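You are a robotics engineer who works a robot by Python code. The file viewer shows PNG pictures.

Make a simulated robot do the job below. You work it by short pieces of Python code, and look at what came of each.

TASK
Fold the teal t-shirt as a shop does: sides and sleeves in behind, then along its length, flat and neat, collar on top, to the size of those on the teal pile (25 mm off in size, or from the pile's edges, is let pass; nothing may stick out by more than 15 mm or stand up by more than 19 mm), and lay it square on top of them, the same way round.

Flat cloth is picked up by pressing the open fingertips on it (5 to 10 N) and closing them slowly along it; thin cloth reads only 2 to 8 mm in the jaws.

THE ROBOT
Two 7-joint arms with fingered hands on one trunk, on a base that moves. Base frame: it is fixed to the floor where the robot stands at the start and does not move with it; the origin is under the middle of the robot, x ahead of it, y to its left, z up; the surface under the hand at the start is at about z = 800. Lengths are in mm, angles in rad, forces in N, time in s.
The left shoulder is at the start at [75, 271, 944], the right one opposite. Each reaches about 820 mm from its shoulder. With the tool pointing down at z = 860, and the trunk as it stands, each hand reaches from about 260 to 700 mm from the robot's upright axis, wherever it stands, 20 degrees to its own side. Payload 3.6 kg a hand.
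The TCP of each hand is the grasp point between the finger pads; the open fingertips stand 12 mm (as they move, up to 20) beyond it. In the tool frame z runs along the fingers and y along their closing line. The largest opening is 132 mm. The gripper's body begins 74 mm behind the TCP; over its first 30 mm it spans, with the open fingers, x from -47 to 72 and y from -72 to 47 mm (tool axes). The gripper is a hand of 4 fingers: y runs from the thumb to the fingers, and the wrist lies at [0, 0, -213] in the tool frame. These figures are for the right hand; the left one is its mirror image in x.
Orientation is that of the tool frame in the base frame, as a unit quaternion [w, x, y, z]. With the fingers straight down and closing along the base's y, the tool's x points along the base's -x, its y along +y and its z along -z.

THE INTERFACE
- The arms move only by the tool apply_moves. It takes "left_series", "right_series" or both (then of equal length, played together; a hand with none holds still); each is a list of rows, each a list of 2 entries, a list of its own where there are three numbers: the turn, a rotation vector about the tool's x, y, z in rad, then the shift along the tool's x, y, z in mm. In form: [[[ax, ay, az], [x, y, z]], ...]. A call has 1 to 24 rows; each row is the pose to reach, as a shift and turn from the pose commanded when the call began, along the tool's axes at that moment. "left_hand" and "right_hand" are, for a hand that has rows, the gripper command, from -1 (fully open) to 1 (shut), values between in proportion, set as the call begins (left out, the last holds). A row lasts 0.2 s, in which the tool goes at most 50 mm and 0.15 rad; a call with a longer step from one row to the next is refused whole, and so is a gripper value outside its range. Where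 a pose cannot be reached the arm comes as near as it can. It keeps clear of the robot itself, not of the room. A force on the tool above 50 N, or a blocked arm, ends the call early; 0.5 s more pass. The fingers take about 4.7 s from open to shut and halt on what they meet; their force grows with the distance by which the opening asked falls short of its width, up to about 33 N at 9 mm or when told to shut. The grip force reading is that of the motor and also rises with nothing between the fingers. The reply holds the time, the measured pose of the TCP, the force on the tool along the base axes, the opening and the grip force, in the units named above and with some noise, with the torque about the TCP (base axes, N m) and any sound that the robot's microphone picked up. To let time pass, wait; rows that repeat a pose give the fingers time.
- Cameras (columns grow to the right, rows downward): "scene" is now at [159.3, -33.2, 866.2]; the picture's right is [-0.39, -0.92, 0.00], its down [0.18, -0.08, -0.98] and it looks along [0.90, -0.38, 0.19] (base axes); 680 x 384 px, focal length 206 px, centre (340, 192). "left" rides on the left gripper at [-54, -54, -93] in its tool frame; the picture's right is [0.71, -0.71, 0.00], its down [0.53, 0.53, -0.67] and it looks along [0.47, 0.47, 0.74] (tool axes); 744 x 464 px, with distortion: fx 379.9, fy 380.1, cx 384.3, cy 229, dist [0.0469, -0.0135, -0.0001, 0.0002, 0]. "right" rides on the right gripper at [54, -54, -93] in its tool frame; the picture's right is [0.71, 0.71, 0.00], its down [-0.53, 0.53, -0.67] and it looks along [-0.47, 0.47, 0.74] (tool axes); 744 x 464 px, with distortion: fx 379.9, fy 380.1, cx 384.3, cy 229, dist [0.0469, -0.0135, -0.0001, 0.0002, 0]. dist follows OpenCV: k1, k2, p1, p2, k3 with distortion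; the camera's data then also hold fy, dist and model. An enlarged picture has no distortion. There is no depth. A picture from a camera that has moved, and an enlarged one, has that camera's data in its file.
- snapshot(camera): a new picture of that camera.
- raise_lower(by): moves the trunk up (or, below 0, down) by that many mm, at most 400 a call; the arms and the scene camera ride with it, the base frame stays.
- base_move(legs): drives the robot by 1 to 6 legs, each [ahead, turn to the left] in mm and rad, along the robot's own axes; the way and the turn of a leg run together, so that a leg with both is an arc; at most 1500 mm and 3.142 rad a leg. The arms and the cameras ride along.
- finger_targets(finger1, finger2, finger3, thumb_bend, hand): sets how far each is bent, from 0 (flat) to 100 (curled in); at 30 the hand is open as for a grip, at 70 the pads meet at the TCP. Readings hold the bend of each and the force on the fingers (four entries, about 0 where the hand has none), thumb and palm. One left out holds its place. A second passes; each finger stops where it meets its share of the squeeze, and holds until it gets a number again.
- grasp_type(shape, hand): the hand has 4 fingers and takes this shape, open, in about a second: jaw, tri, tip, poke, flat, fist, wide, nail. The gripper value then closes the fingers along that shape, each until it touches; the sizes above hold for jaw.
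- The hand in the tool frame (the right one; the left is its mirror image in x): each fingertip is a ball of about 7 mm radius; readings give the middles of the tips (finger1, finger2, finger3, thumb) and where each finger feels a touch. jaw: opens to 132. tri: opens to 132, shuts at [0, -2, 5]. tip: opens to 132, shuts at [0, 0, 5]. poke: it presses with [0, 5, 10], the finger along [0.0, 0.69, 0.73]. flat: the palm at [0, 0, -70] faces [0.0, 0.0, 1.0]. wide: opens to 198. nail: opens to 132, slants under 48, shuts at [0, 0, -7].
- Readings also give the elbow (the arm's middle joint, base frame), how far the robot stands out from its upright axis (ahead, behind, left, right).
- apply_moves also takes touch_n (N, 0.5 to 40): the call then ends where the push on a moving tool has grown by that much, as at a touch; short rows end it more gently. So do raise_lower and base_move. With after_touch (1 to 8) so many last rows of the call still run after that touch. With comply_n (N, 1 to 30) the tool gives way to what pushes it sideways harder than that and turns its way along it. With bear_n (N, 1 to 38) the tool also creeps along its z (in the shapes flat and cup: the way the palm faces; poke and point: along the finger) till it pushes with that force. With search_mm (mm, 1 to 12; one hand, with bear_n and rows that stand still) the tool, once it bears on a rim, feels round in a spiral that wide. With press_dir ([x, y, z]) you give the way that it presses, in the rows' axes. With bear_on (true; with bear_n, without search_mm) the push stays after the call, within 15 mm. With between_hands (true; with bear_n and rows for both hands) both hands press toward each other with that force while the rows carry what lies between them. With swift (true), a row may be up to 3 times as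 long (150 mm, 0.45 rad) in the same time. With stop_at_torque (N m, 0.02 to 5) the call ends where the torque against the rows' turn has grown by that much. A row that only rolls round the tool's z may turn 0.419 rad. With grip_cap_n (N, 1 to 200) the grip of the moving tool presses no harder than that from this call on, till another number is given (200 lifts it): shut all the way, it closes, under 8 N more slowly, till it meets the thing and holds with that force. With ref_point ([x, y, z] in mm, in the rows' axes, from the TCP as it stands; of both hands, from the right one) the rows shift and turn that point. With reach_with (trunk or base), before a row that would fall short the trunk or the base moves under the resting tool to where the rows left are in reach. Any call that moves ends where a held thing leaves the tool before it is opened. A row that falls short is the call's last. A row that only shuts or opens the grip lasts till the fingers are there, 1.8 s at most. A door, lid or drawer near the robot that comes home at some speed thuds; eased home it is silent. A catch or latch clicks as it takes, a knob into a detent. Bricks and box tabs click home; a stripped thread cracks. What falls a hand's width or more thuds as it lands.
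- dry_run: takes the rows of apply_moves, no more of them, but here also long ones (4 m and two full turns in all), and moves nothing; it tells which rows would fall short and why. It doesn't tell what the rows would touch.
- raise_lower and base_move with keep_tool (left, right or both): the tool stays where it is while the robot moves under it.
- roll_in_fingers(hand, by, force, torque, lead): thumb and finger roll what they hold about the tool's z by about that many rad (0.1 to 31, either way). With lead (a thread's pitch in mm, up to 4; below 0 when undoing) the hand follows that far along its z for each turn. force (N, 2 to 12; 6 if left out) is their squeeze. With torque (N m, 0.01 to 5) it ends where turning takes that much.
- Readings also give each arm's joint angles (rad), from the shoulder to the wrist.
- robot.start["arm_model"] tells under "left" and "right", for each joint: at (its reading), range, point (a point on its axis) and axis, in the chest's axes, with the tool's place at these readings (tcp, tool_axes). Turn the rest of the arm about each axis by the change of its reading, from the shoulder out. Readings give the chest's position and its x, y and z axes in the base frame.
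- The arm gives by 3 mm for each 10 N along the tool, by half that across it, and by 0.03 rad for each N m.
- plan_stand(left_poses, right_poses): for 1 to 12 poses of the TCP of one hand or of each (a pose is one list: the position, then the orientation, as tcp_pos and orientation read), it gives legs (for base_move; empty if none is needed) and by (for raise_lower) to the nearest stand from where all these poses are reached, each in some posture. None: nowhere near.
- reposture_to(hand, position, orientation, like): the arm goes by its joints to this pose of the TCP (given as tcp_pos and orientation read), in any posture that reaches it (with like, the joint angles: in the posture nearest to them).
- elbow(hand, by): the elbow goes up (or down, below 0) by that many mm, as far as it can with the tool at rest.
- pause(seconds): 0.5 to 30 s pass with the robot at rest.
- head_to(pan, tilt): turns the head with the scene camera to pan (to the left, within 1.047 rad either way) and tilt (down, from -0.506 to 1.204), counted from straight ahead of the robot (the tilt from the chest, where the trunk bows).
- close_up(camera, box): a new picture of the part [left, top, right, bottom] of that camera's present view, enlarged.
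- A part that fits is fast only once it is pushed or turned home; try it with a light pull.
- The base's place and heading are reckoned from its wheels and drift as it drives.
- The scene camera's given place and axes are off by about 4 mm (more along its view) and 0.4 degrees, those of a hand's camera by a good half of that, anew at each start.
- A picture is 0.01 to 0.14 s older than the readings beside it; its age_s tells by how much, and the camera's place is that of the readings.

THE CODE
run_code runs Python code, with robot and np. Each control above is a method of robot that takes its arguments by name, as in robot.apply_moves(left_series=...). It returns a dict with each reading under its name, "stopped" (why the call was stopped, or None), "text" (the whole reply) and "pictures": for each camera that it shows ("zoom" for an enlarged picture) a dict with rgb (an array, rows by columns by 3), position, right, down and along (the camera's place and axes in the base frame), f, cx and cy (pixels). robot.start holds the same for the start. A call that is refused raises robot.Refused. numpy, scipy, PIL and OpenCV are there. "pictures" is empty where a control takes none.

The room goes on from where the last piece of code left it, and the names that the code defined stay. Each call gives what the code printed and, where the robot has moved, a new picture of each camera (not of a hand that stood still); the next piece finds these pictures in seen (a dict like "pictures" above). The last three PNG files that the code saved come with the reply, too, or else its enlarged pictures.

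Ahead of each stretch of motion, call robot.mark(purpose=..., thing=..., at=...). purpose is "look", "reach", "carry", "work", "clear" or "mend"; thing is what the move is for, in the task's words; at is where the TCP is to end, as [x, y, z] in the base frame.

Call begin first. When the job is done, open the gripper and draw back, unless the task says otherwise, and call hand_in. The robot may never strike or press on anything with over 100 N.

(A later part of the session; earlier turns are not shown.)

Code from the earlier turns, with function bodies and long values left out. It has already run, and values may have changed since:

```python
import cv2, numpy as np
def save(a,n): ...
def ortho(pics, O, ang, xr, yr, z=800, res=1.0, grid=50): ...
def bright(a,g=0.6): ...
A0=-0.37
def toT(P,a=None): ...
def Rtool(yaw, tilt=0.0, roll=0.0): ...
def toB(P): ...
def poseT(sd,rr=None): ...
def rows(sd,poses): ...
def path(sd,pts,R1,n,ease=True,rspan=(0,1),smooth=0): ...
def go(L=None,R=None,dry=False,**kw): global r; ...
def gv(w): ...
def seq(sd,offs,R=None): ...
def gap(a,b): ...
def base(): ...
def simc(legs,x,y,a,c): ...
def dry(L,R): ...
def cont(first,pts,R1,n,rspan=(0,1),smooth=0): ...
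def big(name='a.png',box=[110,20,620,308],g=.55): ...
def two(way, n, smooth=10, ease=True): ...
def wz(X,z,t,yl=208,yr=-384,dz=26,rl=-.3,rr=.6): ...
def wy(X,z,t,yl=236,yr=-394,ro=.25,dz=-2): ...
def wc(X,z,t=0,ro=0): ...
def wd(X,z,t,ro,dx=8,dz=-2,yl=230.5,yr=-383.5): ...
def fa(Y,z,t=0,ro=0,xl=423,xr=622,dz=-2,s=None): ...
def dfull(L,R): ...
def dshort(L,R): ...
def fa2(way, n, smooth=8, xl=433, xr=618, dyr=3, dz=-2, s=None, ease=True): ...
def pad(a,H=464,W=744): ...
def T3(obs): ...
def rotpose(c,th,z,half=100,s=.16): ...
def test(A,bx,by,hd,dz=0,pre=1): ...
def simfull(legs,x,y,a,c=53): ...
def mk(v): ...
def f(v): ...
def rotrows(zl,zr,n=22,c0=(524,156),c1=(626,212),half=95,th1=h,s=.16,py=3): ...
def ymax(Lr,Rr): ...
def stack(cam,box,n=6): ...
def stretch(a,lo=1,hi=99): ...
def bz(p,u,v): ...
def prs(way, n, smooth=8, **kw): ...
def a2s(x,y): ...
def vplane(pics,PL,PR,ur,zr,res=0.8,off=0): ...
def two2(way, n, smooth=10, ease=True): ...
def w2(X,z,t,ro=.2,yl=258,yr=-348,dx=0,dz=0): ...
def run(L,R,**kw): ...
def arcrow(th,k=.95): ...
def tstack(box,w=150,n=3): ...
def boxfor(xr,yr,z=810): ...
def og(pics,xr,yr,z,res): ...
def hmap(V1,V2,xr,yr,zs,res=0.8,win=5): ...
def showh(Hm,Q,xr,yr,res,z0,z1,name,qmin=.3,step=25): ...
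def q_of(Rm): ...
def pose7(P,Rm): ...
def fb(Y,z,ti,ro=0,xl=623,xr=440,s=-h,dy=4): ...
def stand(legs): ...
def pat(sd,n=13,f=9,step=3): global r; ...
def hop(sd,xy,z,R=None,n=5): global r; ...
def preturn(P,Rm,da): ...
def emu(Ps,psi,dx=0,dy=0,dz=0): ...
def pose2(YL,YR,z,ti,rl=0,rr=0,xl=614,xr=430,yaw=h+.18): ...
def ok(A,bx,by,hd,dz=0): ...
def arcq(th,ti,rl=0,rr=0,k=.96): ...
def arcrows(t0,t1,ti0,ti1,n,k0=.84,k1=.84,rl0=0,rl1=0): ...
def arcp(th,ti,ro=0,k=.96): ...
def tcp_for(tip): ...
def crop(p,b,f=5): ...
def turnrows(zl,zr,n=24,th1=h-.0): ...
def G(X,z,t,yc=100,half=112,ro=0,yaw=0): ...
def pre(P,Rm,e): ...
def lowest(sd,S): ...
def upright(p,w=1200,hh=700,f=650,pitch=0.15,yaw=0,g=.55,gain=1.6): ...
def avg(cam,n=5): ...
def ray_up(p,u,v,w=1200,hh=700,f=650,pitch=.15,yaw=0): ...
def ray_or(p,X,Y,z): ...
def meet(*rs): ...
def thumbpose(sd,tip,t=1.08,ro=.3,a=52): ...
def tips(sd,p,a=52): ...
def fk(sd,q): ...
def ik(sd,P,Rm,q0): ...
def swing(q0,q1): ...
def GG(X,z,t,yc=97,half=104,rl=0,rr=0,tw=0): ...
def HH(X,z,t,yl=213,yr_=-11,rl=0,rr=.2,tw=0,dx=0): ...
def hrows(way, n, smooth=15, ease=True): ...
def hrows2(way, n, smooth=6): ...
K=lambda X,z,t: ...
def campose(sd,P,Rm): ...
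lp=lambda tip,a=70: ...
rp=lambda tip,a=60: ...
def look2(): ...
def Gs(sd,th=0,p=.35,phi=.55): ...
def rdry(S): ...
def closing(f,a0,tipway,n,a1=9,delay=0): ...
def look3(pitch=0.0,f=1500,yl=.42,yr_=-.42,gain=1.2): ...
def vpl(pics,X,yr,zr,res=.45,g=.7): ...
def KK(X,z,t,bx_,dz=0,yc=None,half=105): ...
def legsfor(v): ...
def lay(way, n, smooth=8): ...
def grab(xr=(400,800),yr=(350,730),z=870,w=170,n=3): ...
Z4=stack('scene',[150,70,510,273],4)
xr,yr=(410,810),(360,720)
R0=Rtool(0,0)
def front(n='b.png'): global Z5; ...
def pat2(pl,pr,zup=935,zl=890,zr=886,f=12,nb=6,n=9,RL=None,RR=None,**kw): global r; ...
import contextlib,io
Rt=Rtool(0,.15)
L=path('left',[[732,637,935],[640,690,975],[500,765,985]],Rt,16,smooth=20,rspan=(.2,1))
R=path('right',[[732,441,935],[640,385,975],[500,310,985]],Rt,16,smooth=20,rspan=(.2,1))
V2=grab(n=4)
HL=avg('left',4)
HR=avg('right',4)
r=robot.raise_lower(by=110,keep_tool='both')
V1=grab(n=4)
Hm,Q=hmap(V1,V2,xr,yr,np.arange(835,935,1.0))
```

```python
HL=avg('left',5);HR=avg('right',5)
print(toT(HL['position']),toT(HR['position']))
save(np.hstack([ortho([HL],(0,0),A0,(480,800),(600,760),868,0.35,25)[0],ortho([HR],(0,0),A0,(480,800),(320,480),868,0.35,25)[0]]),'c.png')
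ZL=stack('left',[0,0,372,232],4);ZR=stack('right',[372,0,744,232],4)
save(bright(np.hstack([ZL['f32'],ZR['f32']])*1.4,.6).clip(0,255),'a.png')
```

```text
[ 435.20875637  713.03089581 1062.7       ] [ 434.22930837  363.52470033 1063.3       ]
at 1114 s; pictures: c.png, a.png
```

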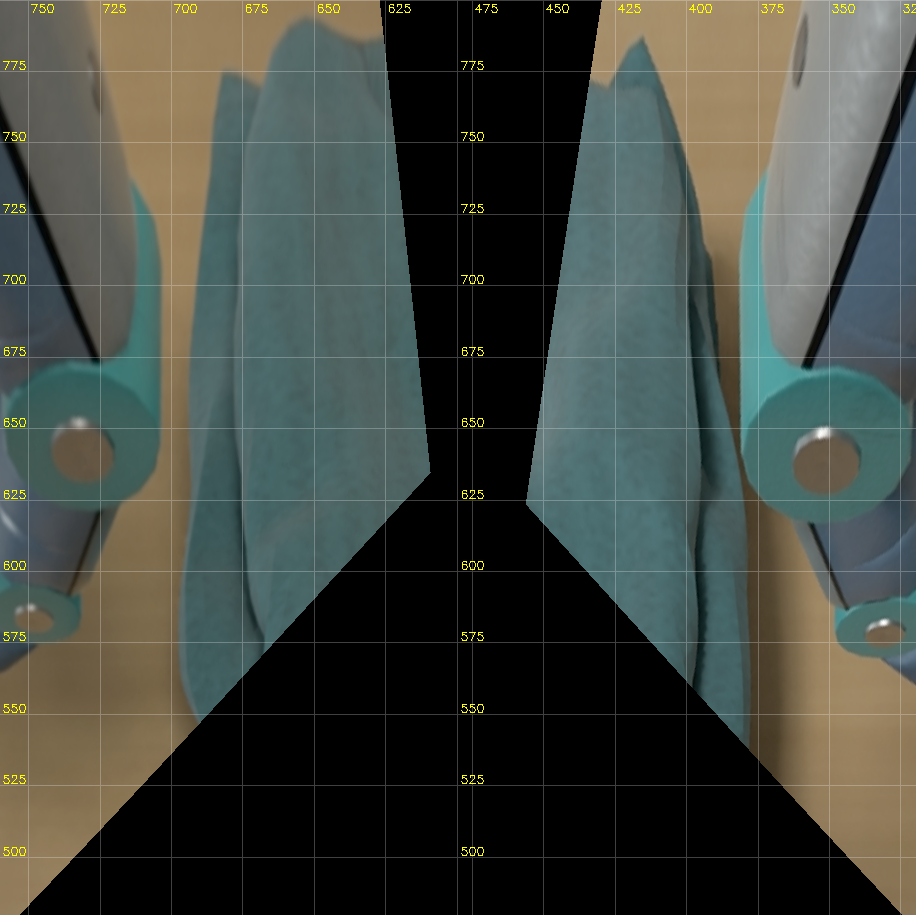

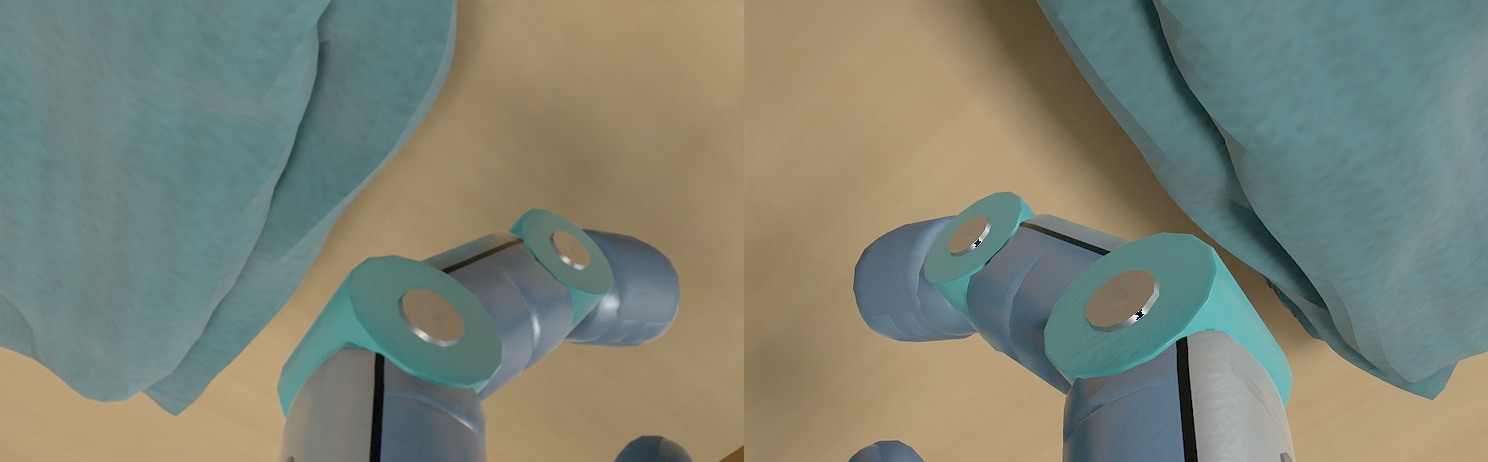

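```python
print(robot.start['left_joint angles'],robot.start['right_joint angles']);print(r['left_joint angles'],r['right_joint angles'])
def tuck(sd,X,Y,z,ro=.5,t=0):
    # X,Y,z: middle between the two pushing fingertip centres
    Rm=Rtool(0,t,-ro if sd=='left' else ro);return np.array([X,Y,z],float)-Rm@np.array([0,0,5.]),Rm
for ro in(.35,.5,.65):
    Ls=[tuck('left',590,y,z,ro) for y,z in[(730,950),(718,869),(675,871)]];Rs=[tuck('right',590,y,z,ro) for y,z in[(345,950),(357,867),(401,869)]]
    print(ro,dshort(Ls,Rs));print(tips('left',Ls[-1],42).tolist(),tips('right',Rs[-1],42).tolist())
print(robot.dry_run(left_series=rows('left',[tuck('left',590,718,869,.5)]))['text'])
```

```text
[2.876, 0.389, -2.18, 0.731, -0.255, 1.939, -0.787] [2.756, 1.45, -1.864, 1.768, 2.332, -1.873, -0.714]
[1.965, 1.14, -2.171, 2.447, -1.826, 0.881, -1.473] [1.321, 1.154, -1.386, 2.429, 1.306, -1.386, 1.581]
0.35 every row is in reach
[[590.0, 770.0, 851.0], [632.0, 675.0, 871.0], [590.0, 590.0, 917.0], [548.0, 675.0, 871.0]] [[590.0, 486.0, 915.0], [632.0, 401.0, 869.0], [590.0, 306.0, 849.0], [548.0, 401.0, 869.0]]
0.5 every row is in reach
[[590.0, 766.0, 837.0], [632.0, 675.0, 871.0], [590.0, 597.0, 929.0], [548.0, 675.0, 871.0]] [[590.0, 479.0, 927.0], [632.0, 401.0, 869.0], [590.0, 310.0, 835.0], [548.0, 401.0, 869.0]]
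0.65 every row is in reach
[[590.0, 760.0, 824.0], [632.0, 675.0, 871.0], [590.0, 607.0, 940.0], [548.0, 675.0, 871.0]] [[590.0, 469.0, 938.0], [632.0, 401.0, 869.0], [590.0, 316.0, 822.0], [548.0, 401.0, 869.0]]
every row is in reach
left fingertips at the last pose, as now bent (base frame): [[802.0, 434.0, 882.0], [833.0, 446.0, 869.0], [818.0, 476.0, 856.0], [787.0, 464.0, 869.0]]
at 1114 s; pictures: scene
```

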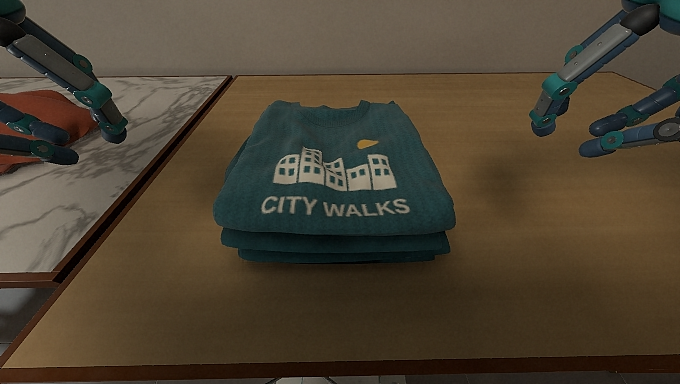

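```python
robot.mark(purpose='reach',thing='side creases of the folded t-shirt',at=toB([590,715,873]).round().tolist())
r=robot.grasp_type(shape='tip',hand='left');r=robot.grasp_type(shape='tip',hand='right')
a=tuck('left',590,716,870);c=tuck('right',590,360,867)
L=path('left',[[585,745,915],a[0]],a[1],14,smooth=20,rspan=(0,.75));R=path('right',[[585,331,915],c[0]],c[1],14,smooth=20,rspan=(0,.75))
run(L,R,left_hand=gv(70),right_hand=gv(70))
def ft():
    for sd in('left','right'):
        P,R_=poseT(sd);print(sd,[(P+R_@np.array(t)).round().tolist() for t in r[sd+'_fingertips']])
ft()
def hv(z=870,xr=(460,790)):
    global HL,HR
    HL=avg('left',3);HR=avg('right',3)
    save(np.hstack([ortho([HL],(0,0),A0,xr,(600,760),z,0.35,25)[0],ortho([HR],(0,0),A0,xr,(320,480),z,0.35,25)[0]]),'c.png')
hv()
def top(n='b.png'):
    global Z4
    Z4=stack('scene',[150,70,510,273],3);save(cv2.resize(bright(np.clip(Z4['f32']*1.6,0,255),.6),None,fx=2,fy=2,interpolation=cv2.INTER_CUBIC),n)
top()
```

```text
t 1119.4 stopped None chest [356.1, 429.2, 1218.2]
  left [590.8 718.5 873.8] z [-0.   -0.48 -0.88] y [ 1.  0. -0.] F [-0.1 -1.  -0.2] open 70.0 grip 0.0 ff [0.1, 0.0, 0.0, 0.1, 0.0, 0.0]
  right [589.8 357.8 870.7] z [-0.    0.48 -0.88] y [ 1. -0. -0.] F [ 0.4 -0.6 -2.9] open 69.6 grip 0.1 ff [0.1, 0.0, 0.0, 0.0, 0.0, 0.1]
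  > left joints allow a turn about the tool's z of: [0.524, -6.283]
  > right joints allow a turn about the tool's z of: [2.094, -3.84]
  > stops so far: 1
left [[591.0, 641.0, 925.0], [633.0, 716.0, 869.0], [591.0, 802.0, 835.0], [550.0, 716.0, 869.0]]
right [[589.0, 435.0, 917.0], [631.0, 361.0, 865.0], [590.0, 274.0, 832.0], [548.0, 361.0, 866.0]]
at 1119 s; pictures: scene, right, left, c.png, b.png
```

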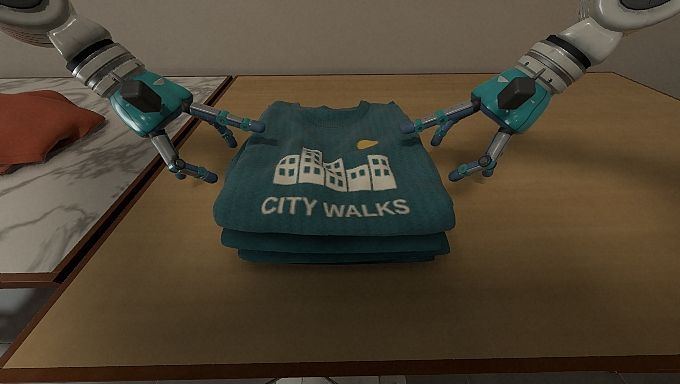

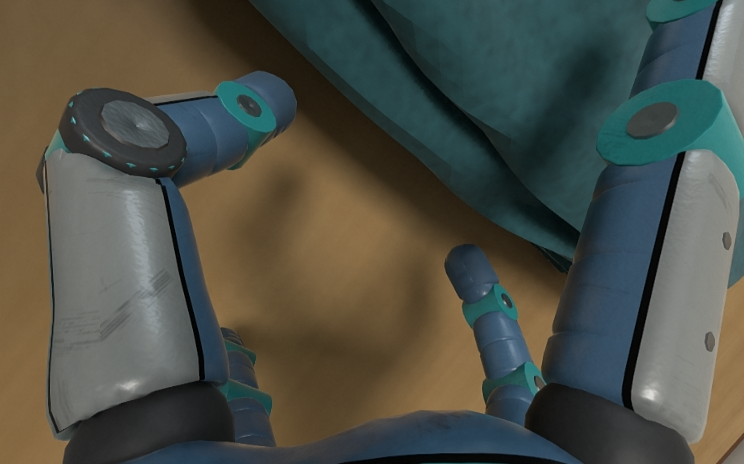

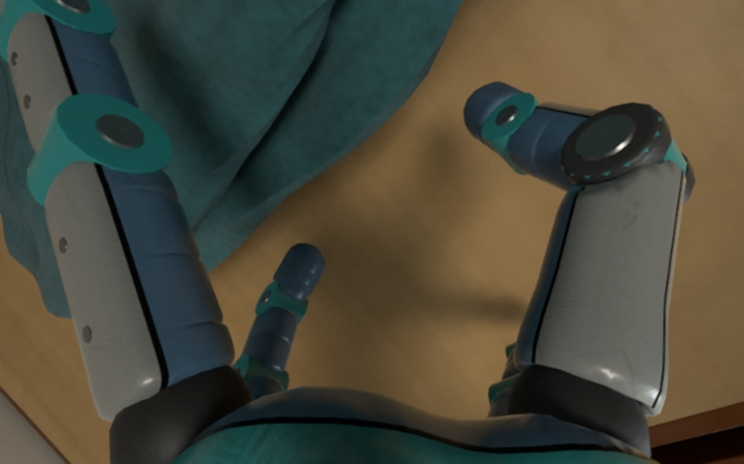

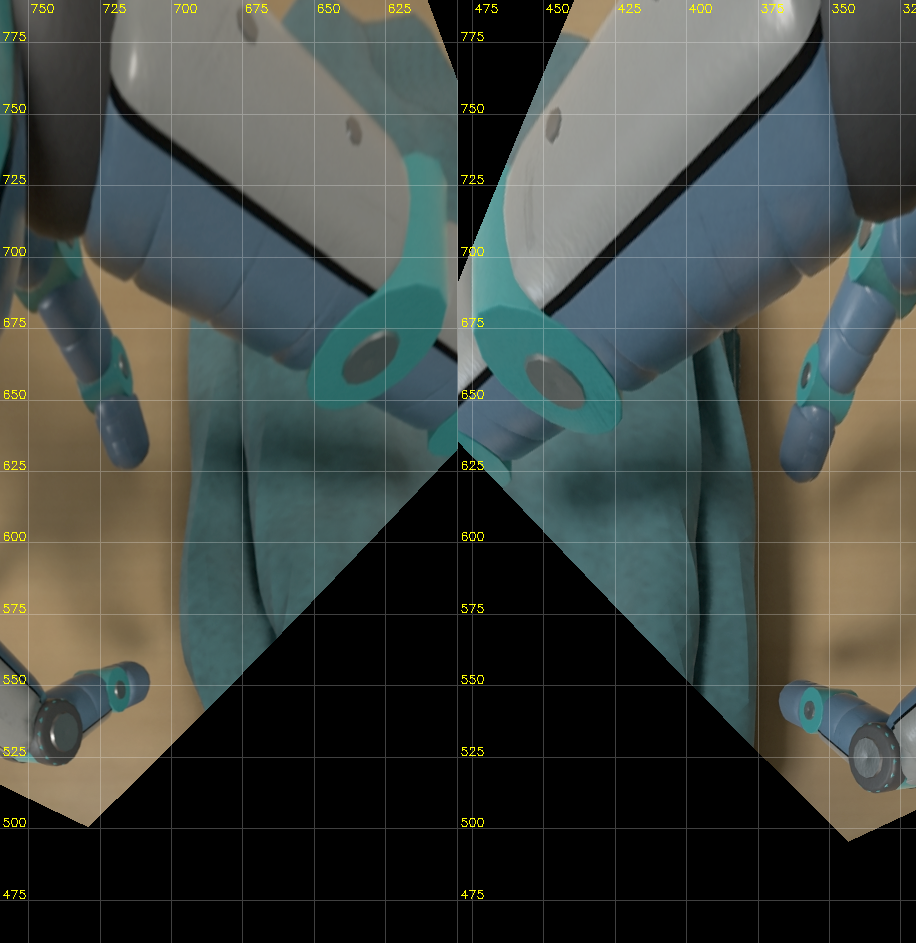

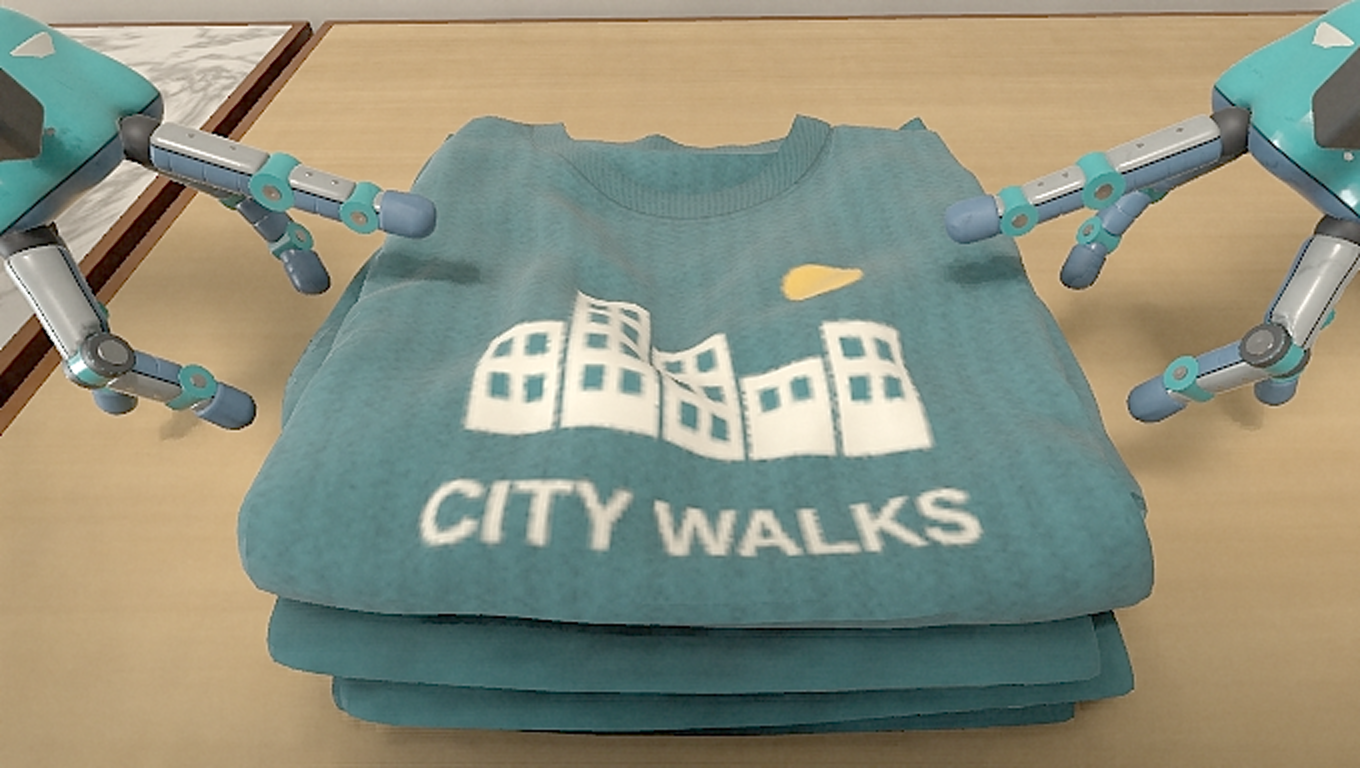

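```python
robot.mark(purpose='work',thing='tuck the sides of the folded t-shirt in',at=toB([606,676,877]).round().tolist())
L=path('left',[tuck('left',606,706,870)[0],tuck('left',606,688,871)[0],tuck('left',606,672,875)[0]],None,14,smooth=3)
R=path('right',[tuck('right',583,369,867)[0],tuck('right',583,388,868)[0],tuck('right',583,405,872)[0]],None,14,smooth=3)
run(L,R);ft();hv();top()
```

```text
t 1122.5 stopped None chest [356.1, 429.1, 1218.2]
  left [605.6 673.8 879.7] z [-0.   -0.48 -0.88] y [ 1.  0. -0.] F [-0.2 -0.5 -0.1] open 70.2 grip 0.1 ff [0.0, 0.1, 0.0, 0.0, 0.0, 0.0]
  right [582.8 402.1 876.8] z [-0.    0.48 -0.88] y [ 1. -0. -0.] F [ 0.5 -1.2 -3. ] open 69.6 grip 0.1 ff [0.0, 0.1, 0.1, 0.0, 0.0, 0.1]
  > left joints allow a turn about the tool's z of: [0.698, -6.283]
  > right joints allow a turn about the tool's z of: [1.92, -4.014]
  > stops so far: 1
left [[606.0, 596.0, 929.0], [648.0, 672.0, 875.0], [606.0, 757.0, 841.0], [563.0, 671.0, 876.0]]
right [[582.0, 479.0, 923.0], [624.0, 405.0, 872.0], [583.0, 319.0, 838.0], [541.0, 405.0, 872.0]]
at 1123 s; pictures: scene, right, left, c.png, b.png
```

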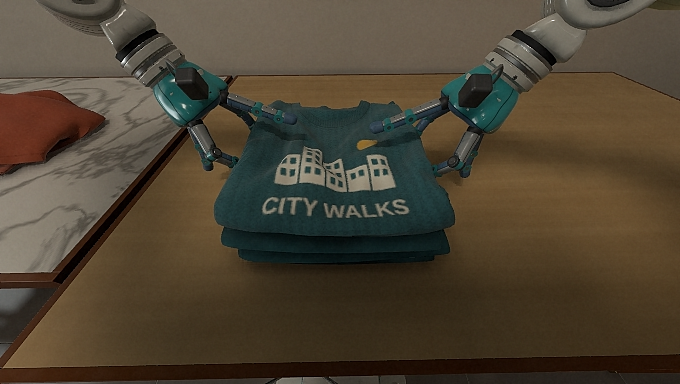

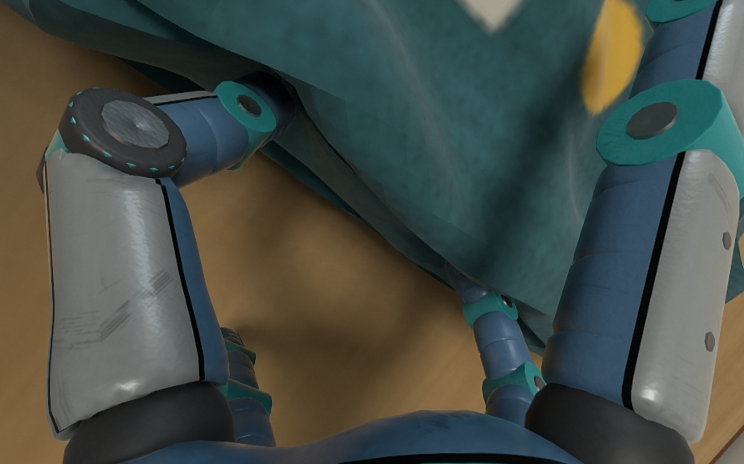

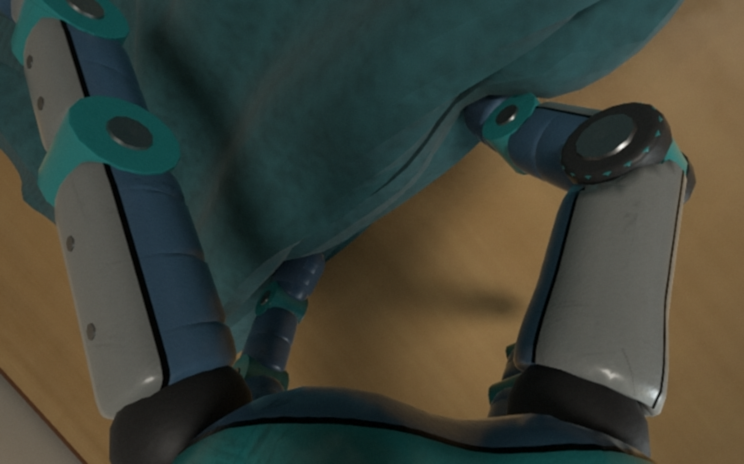

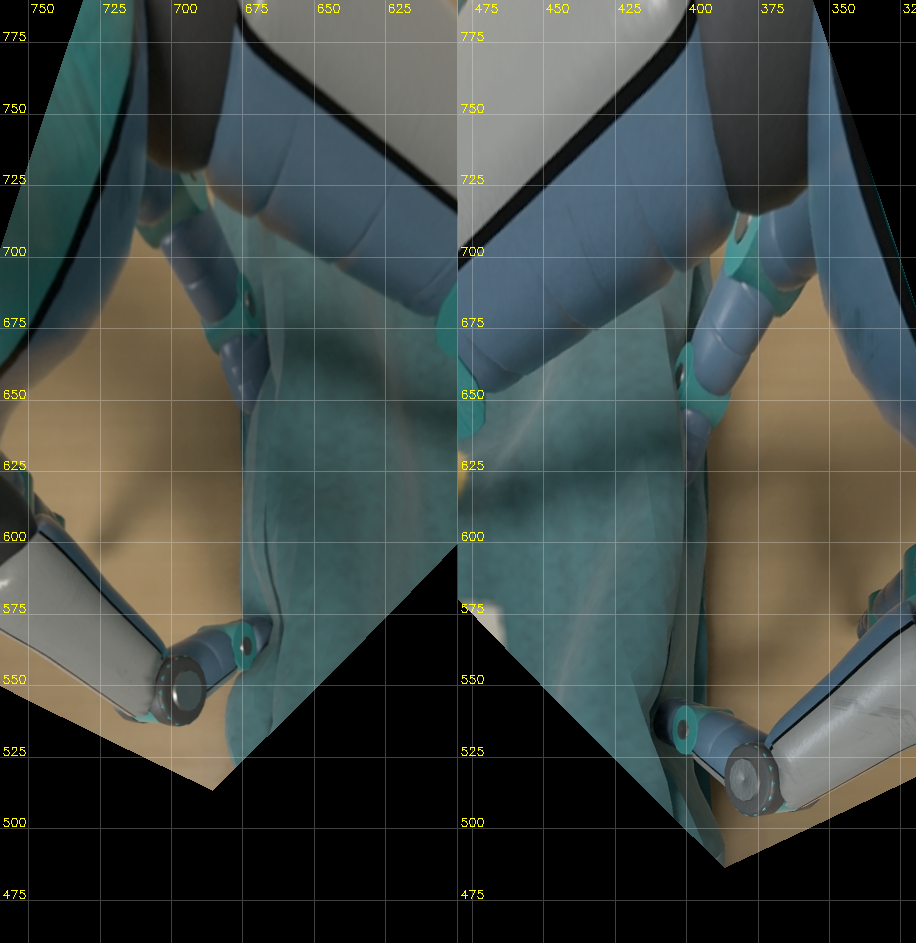

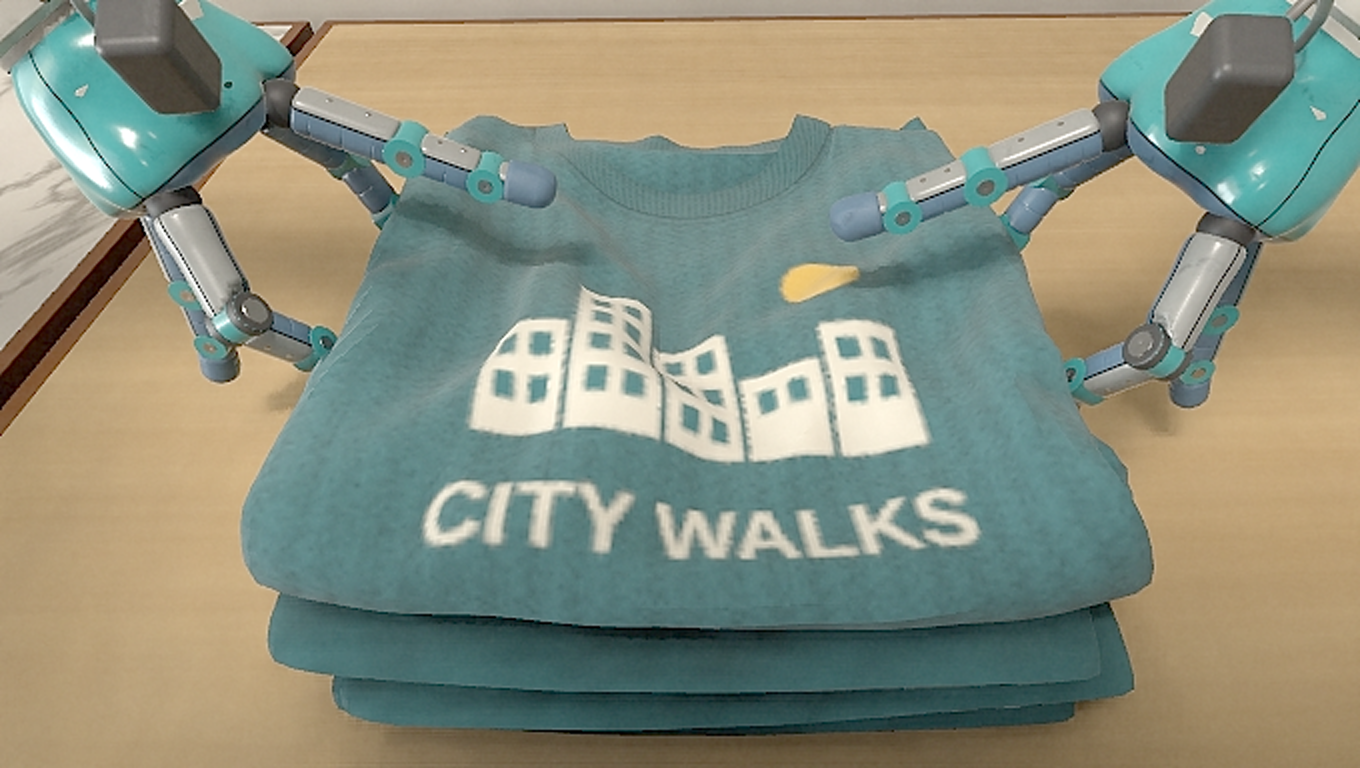

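```python
L=path('left',[tuck('left',606,668,875)[0],tuck('left',606,690,871)[0],tuck('left',606,716,871)[0]],None,12,smooth=1)
R=path('right',[tuck('right',583,409,872)[0],tuck('right',583,386,868)[0],tuck('right',583,360,868)[0]],None,12,smooth=1)
run(L,R);ft();hv();top()
```

```text
t 1125.5 stopped None chest [356.0, 429.1, 1218.2]
  left [606.3 718.3 875.6] z [-0.   -0.48 -0.88] y [ 1.  0. -0.] F [-0.1 -0.8  0. ] open 70.2 grip 0.1 ff [0.0, 0.0, 0.0, 0.0, 0.1, 0.0]
  right [582.9 357.4 872.1] z [-0.    0.48 -0.88] y [ 1. -0. -0.] F [ 0.3 -0.4 -3. ] open 69.6 grip 0.1 ff [0.1, 0.0, 0.0, 0.0, 0.0, 0.0]
  > left joints allow a turn about the tool's z of: [0.524, -6.283]
  > right joints allow a turn about the tool's z of: [2.094, -3.84]
  > stops so far: 1
left [[607.0, 641.0, 925.0], [648.0, 716.0, 871.0], [607.0, 802.0, 837.0], [564.0, 716.0, 872.0]]
right [[582.0, 434.0, 919.0], [624.0, 360.0, 867.0], [583.0, 274.0, 833.0], [541.0, 360.0, 868.0]]
at 1126 s; pictures: scene, right, left, c.png, b.png
```

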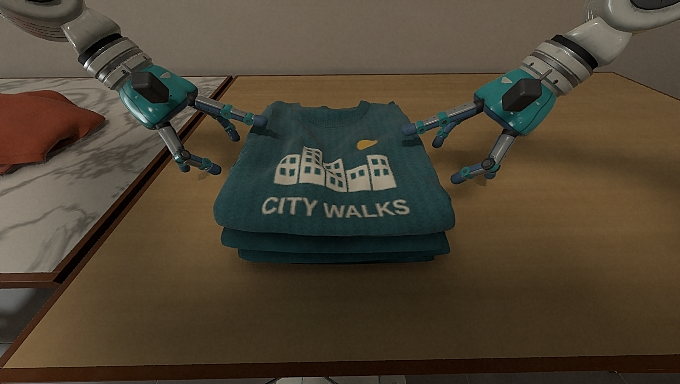

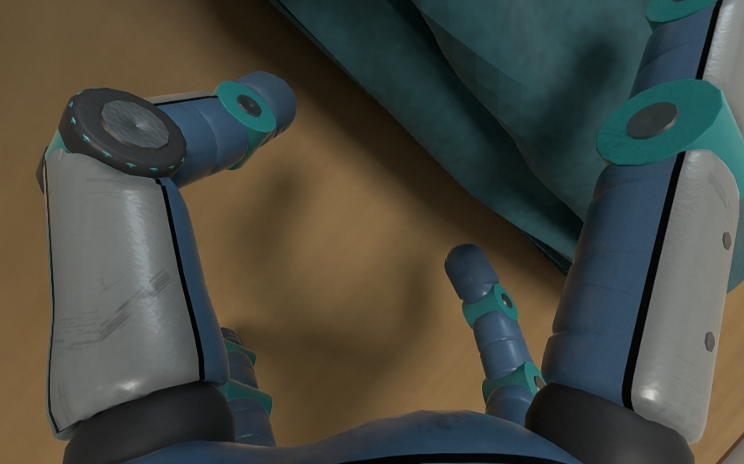

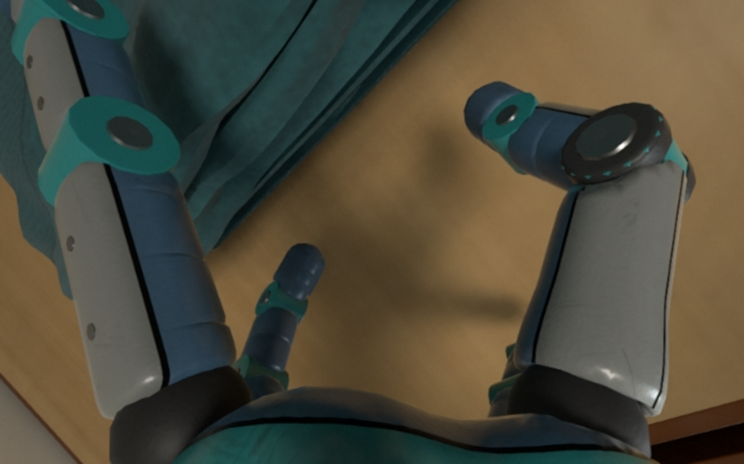

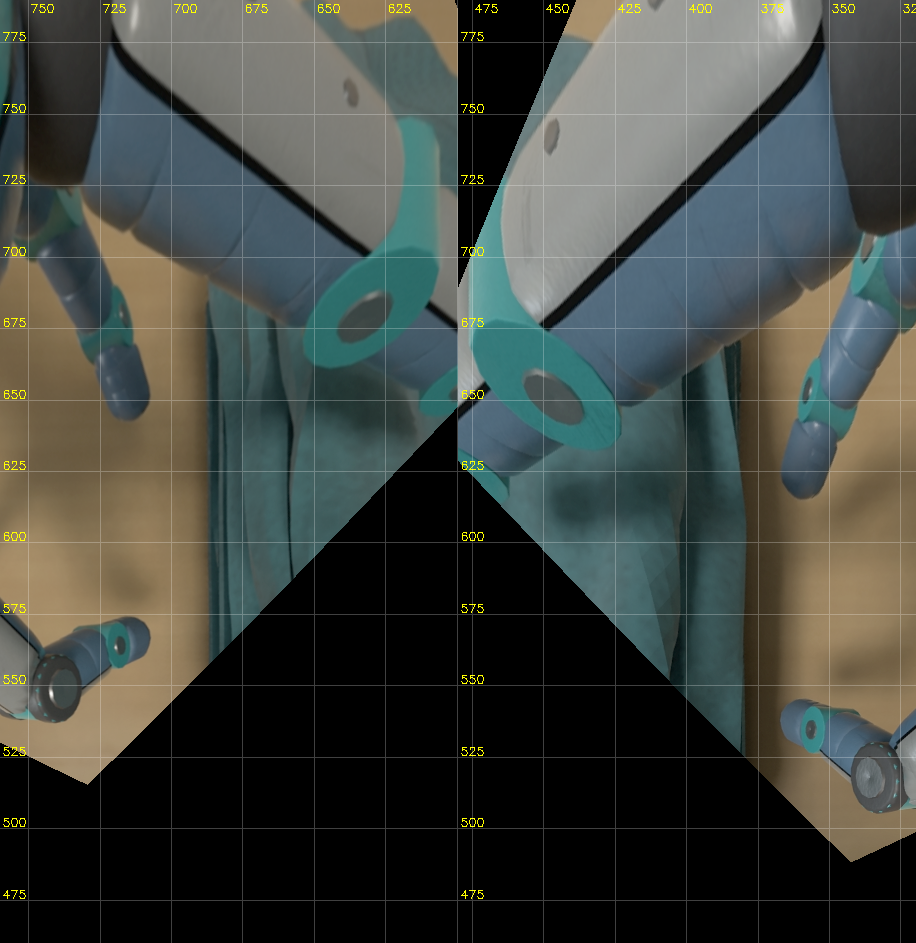

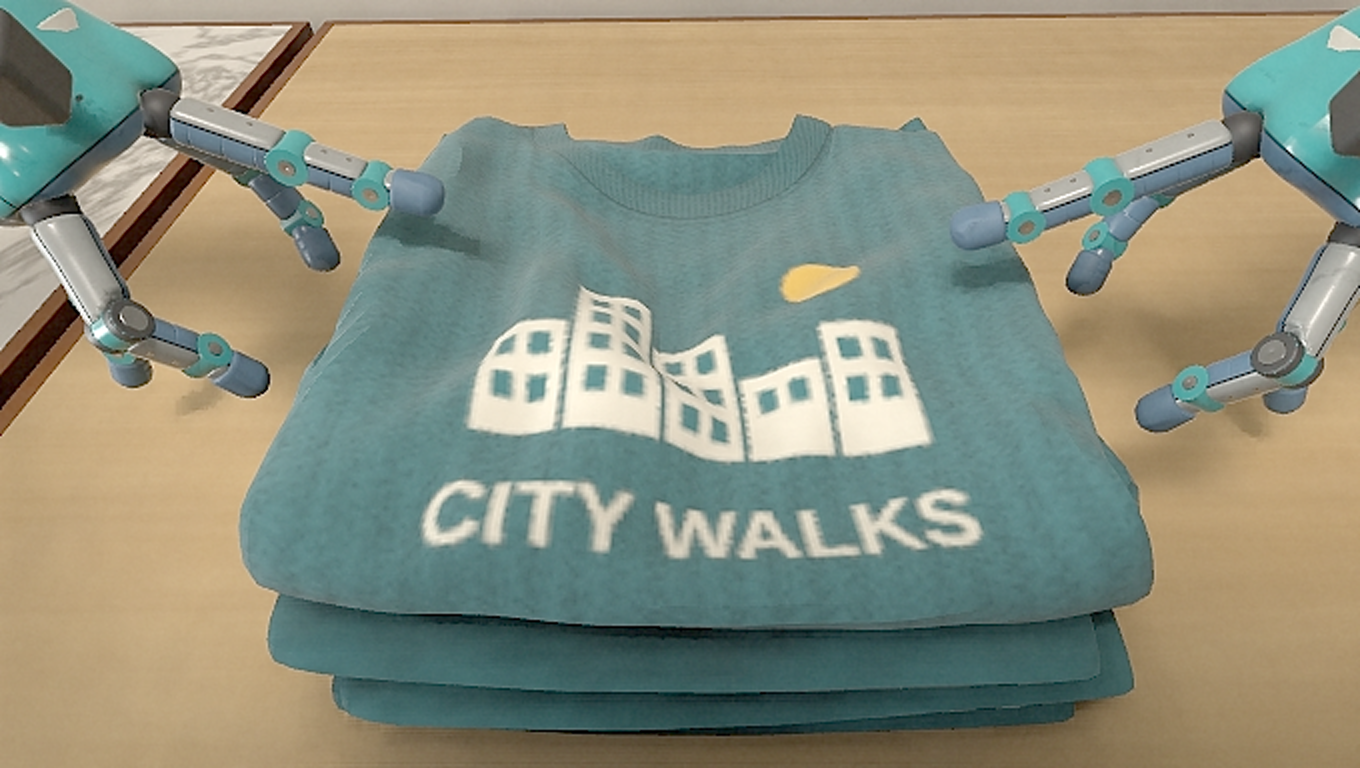

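```python
ZR=stack('right',[230,0,680,281],4);ZL=stack('left',[100,0,550,281],4)
save(cv2.resize(bright(np.clip(ZR['f32']*1.7,0,255),.6),None,fx=1.8,fy=1.8,interpolation=cv2.INTER_CUBIC),'a.png')
save(cv2.resize(bright(np.clip(ZL['f32']*1.7,0,255),.6),None,fx=1.8,fy=1.8,interpolation=cv2.INTER_CUBIC),'b.png')
V=grab(n=3)
save(np.hstack([ortho(V,(0,0),A0,(420,790),(620,740),875,0.4,25)[0],ortho(V,(0,0),A0,(420,790),(340,460),875,0.4,25)[0]]),'c.png')
print(toT(ZR['position']),toT(ZL['position']))
```

```text
[529.54367978 359.19912473 980.5       ] [555.20151366 715.59569537 983.9       ]
at 1126 s; pictures: a.png, b.png, c.png
```

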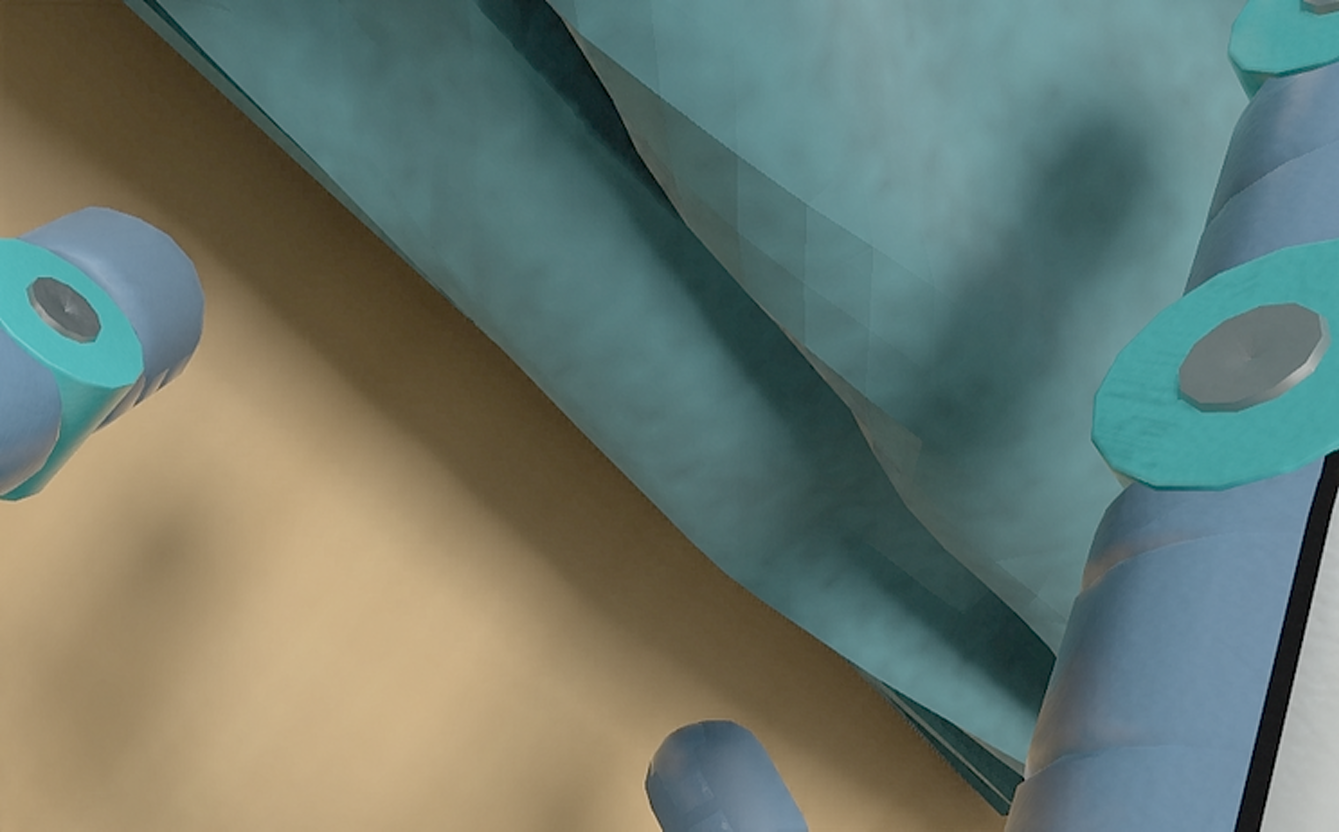

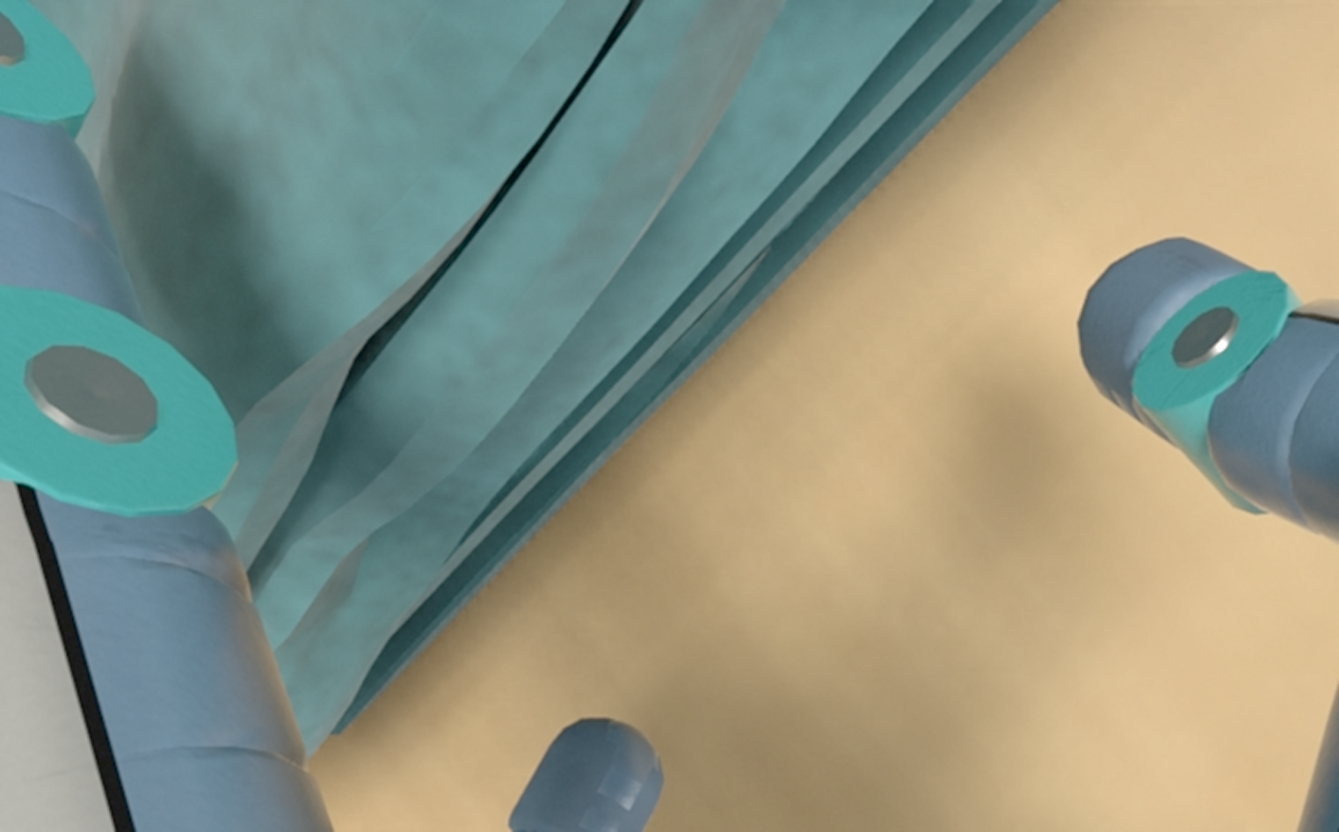

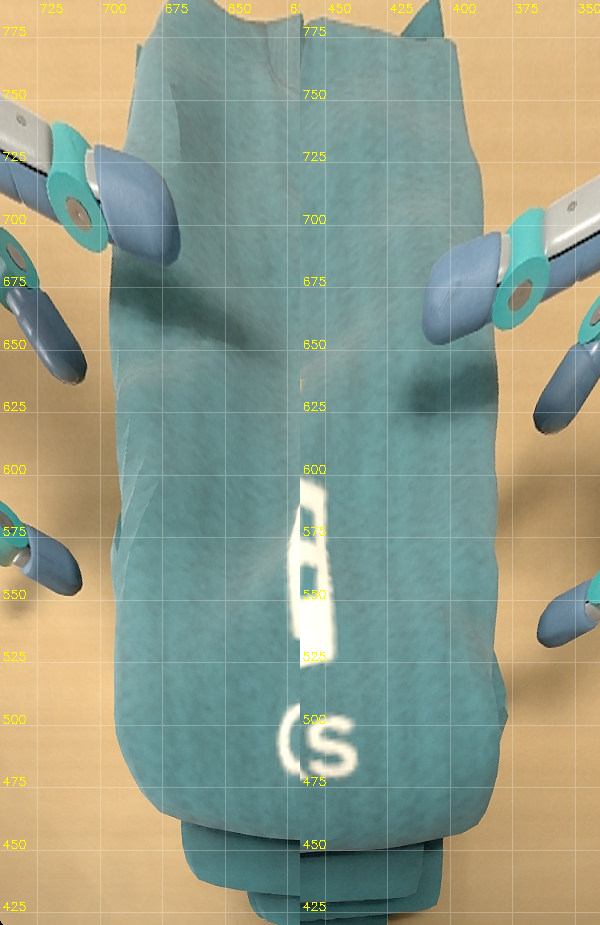

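```python
L=path('left',[tuck('left',700,714,869)[0]],None,14)
R=path('right',[tuck('right',585,366,875)[0],tuck('right',585,395,874)[0],tuck('right',585,416,872)[0]],None,14,smooth=3)
run(L,R);ft();hv();top()
```

```text
t 1128.6 stopped None chest [355.9, 429.0, 1220.4]
  left [699.4 715.4 873.7] z [ 0.   -0.48 -0.88] y [1. 0. 0.] F [ 0.1 -0.4 -0.5] open 70.2 grip 0.1 ff [0.1, 0.0, 0.0, 0.0, 0.1, 0.1]
  right [585.  413.  876.2] z [-0.    0.48 -0.88] y [ 1. -0. -0.] F [ 0.2 -1.3 -2.7] open 69.6 grip 0.1 ff [0.0, 0.0, 0.0, 0.1, 0.0, 0.0]
  > left joints allow a turn about the tool's z of: [0.349, -6.283]
  > right joints allow a turn about the tool's z of: [1.92, -4.014]
  > stops so far: 1
left [[700.0, 638.0, 923.0], [742.0, 713.0, 869.0], [700.0, 799.0, 835.0], [657.0, 713.0, 870.0]]
right [[584.0, 490.0, 923.0], [626.0, 416.0, 871.0], [585.0, 330.0, 837.0], [543.0, 416.0, 872.0]]
at 1129 s; pictures: scene, right, left, c.png, b.png
```

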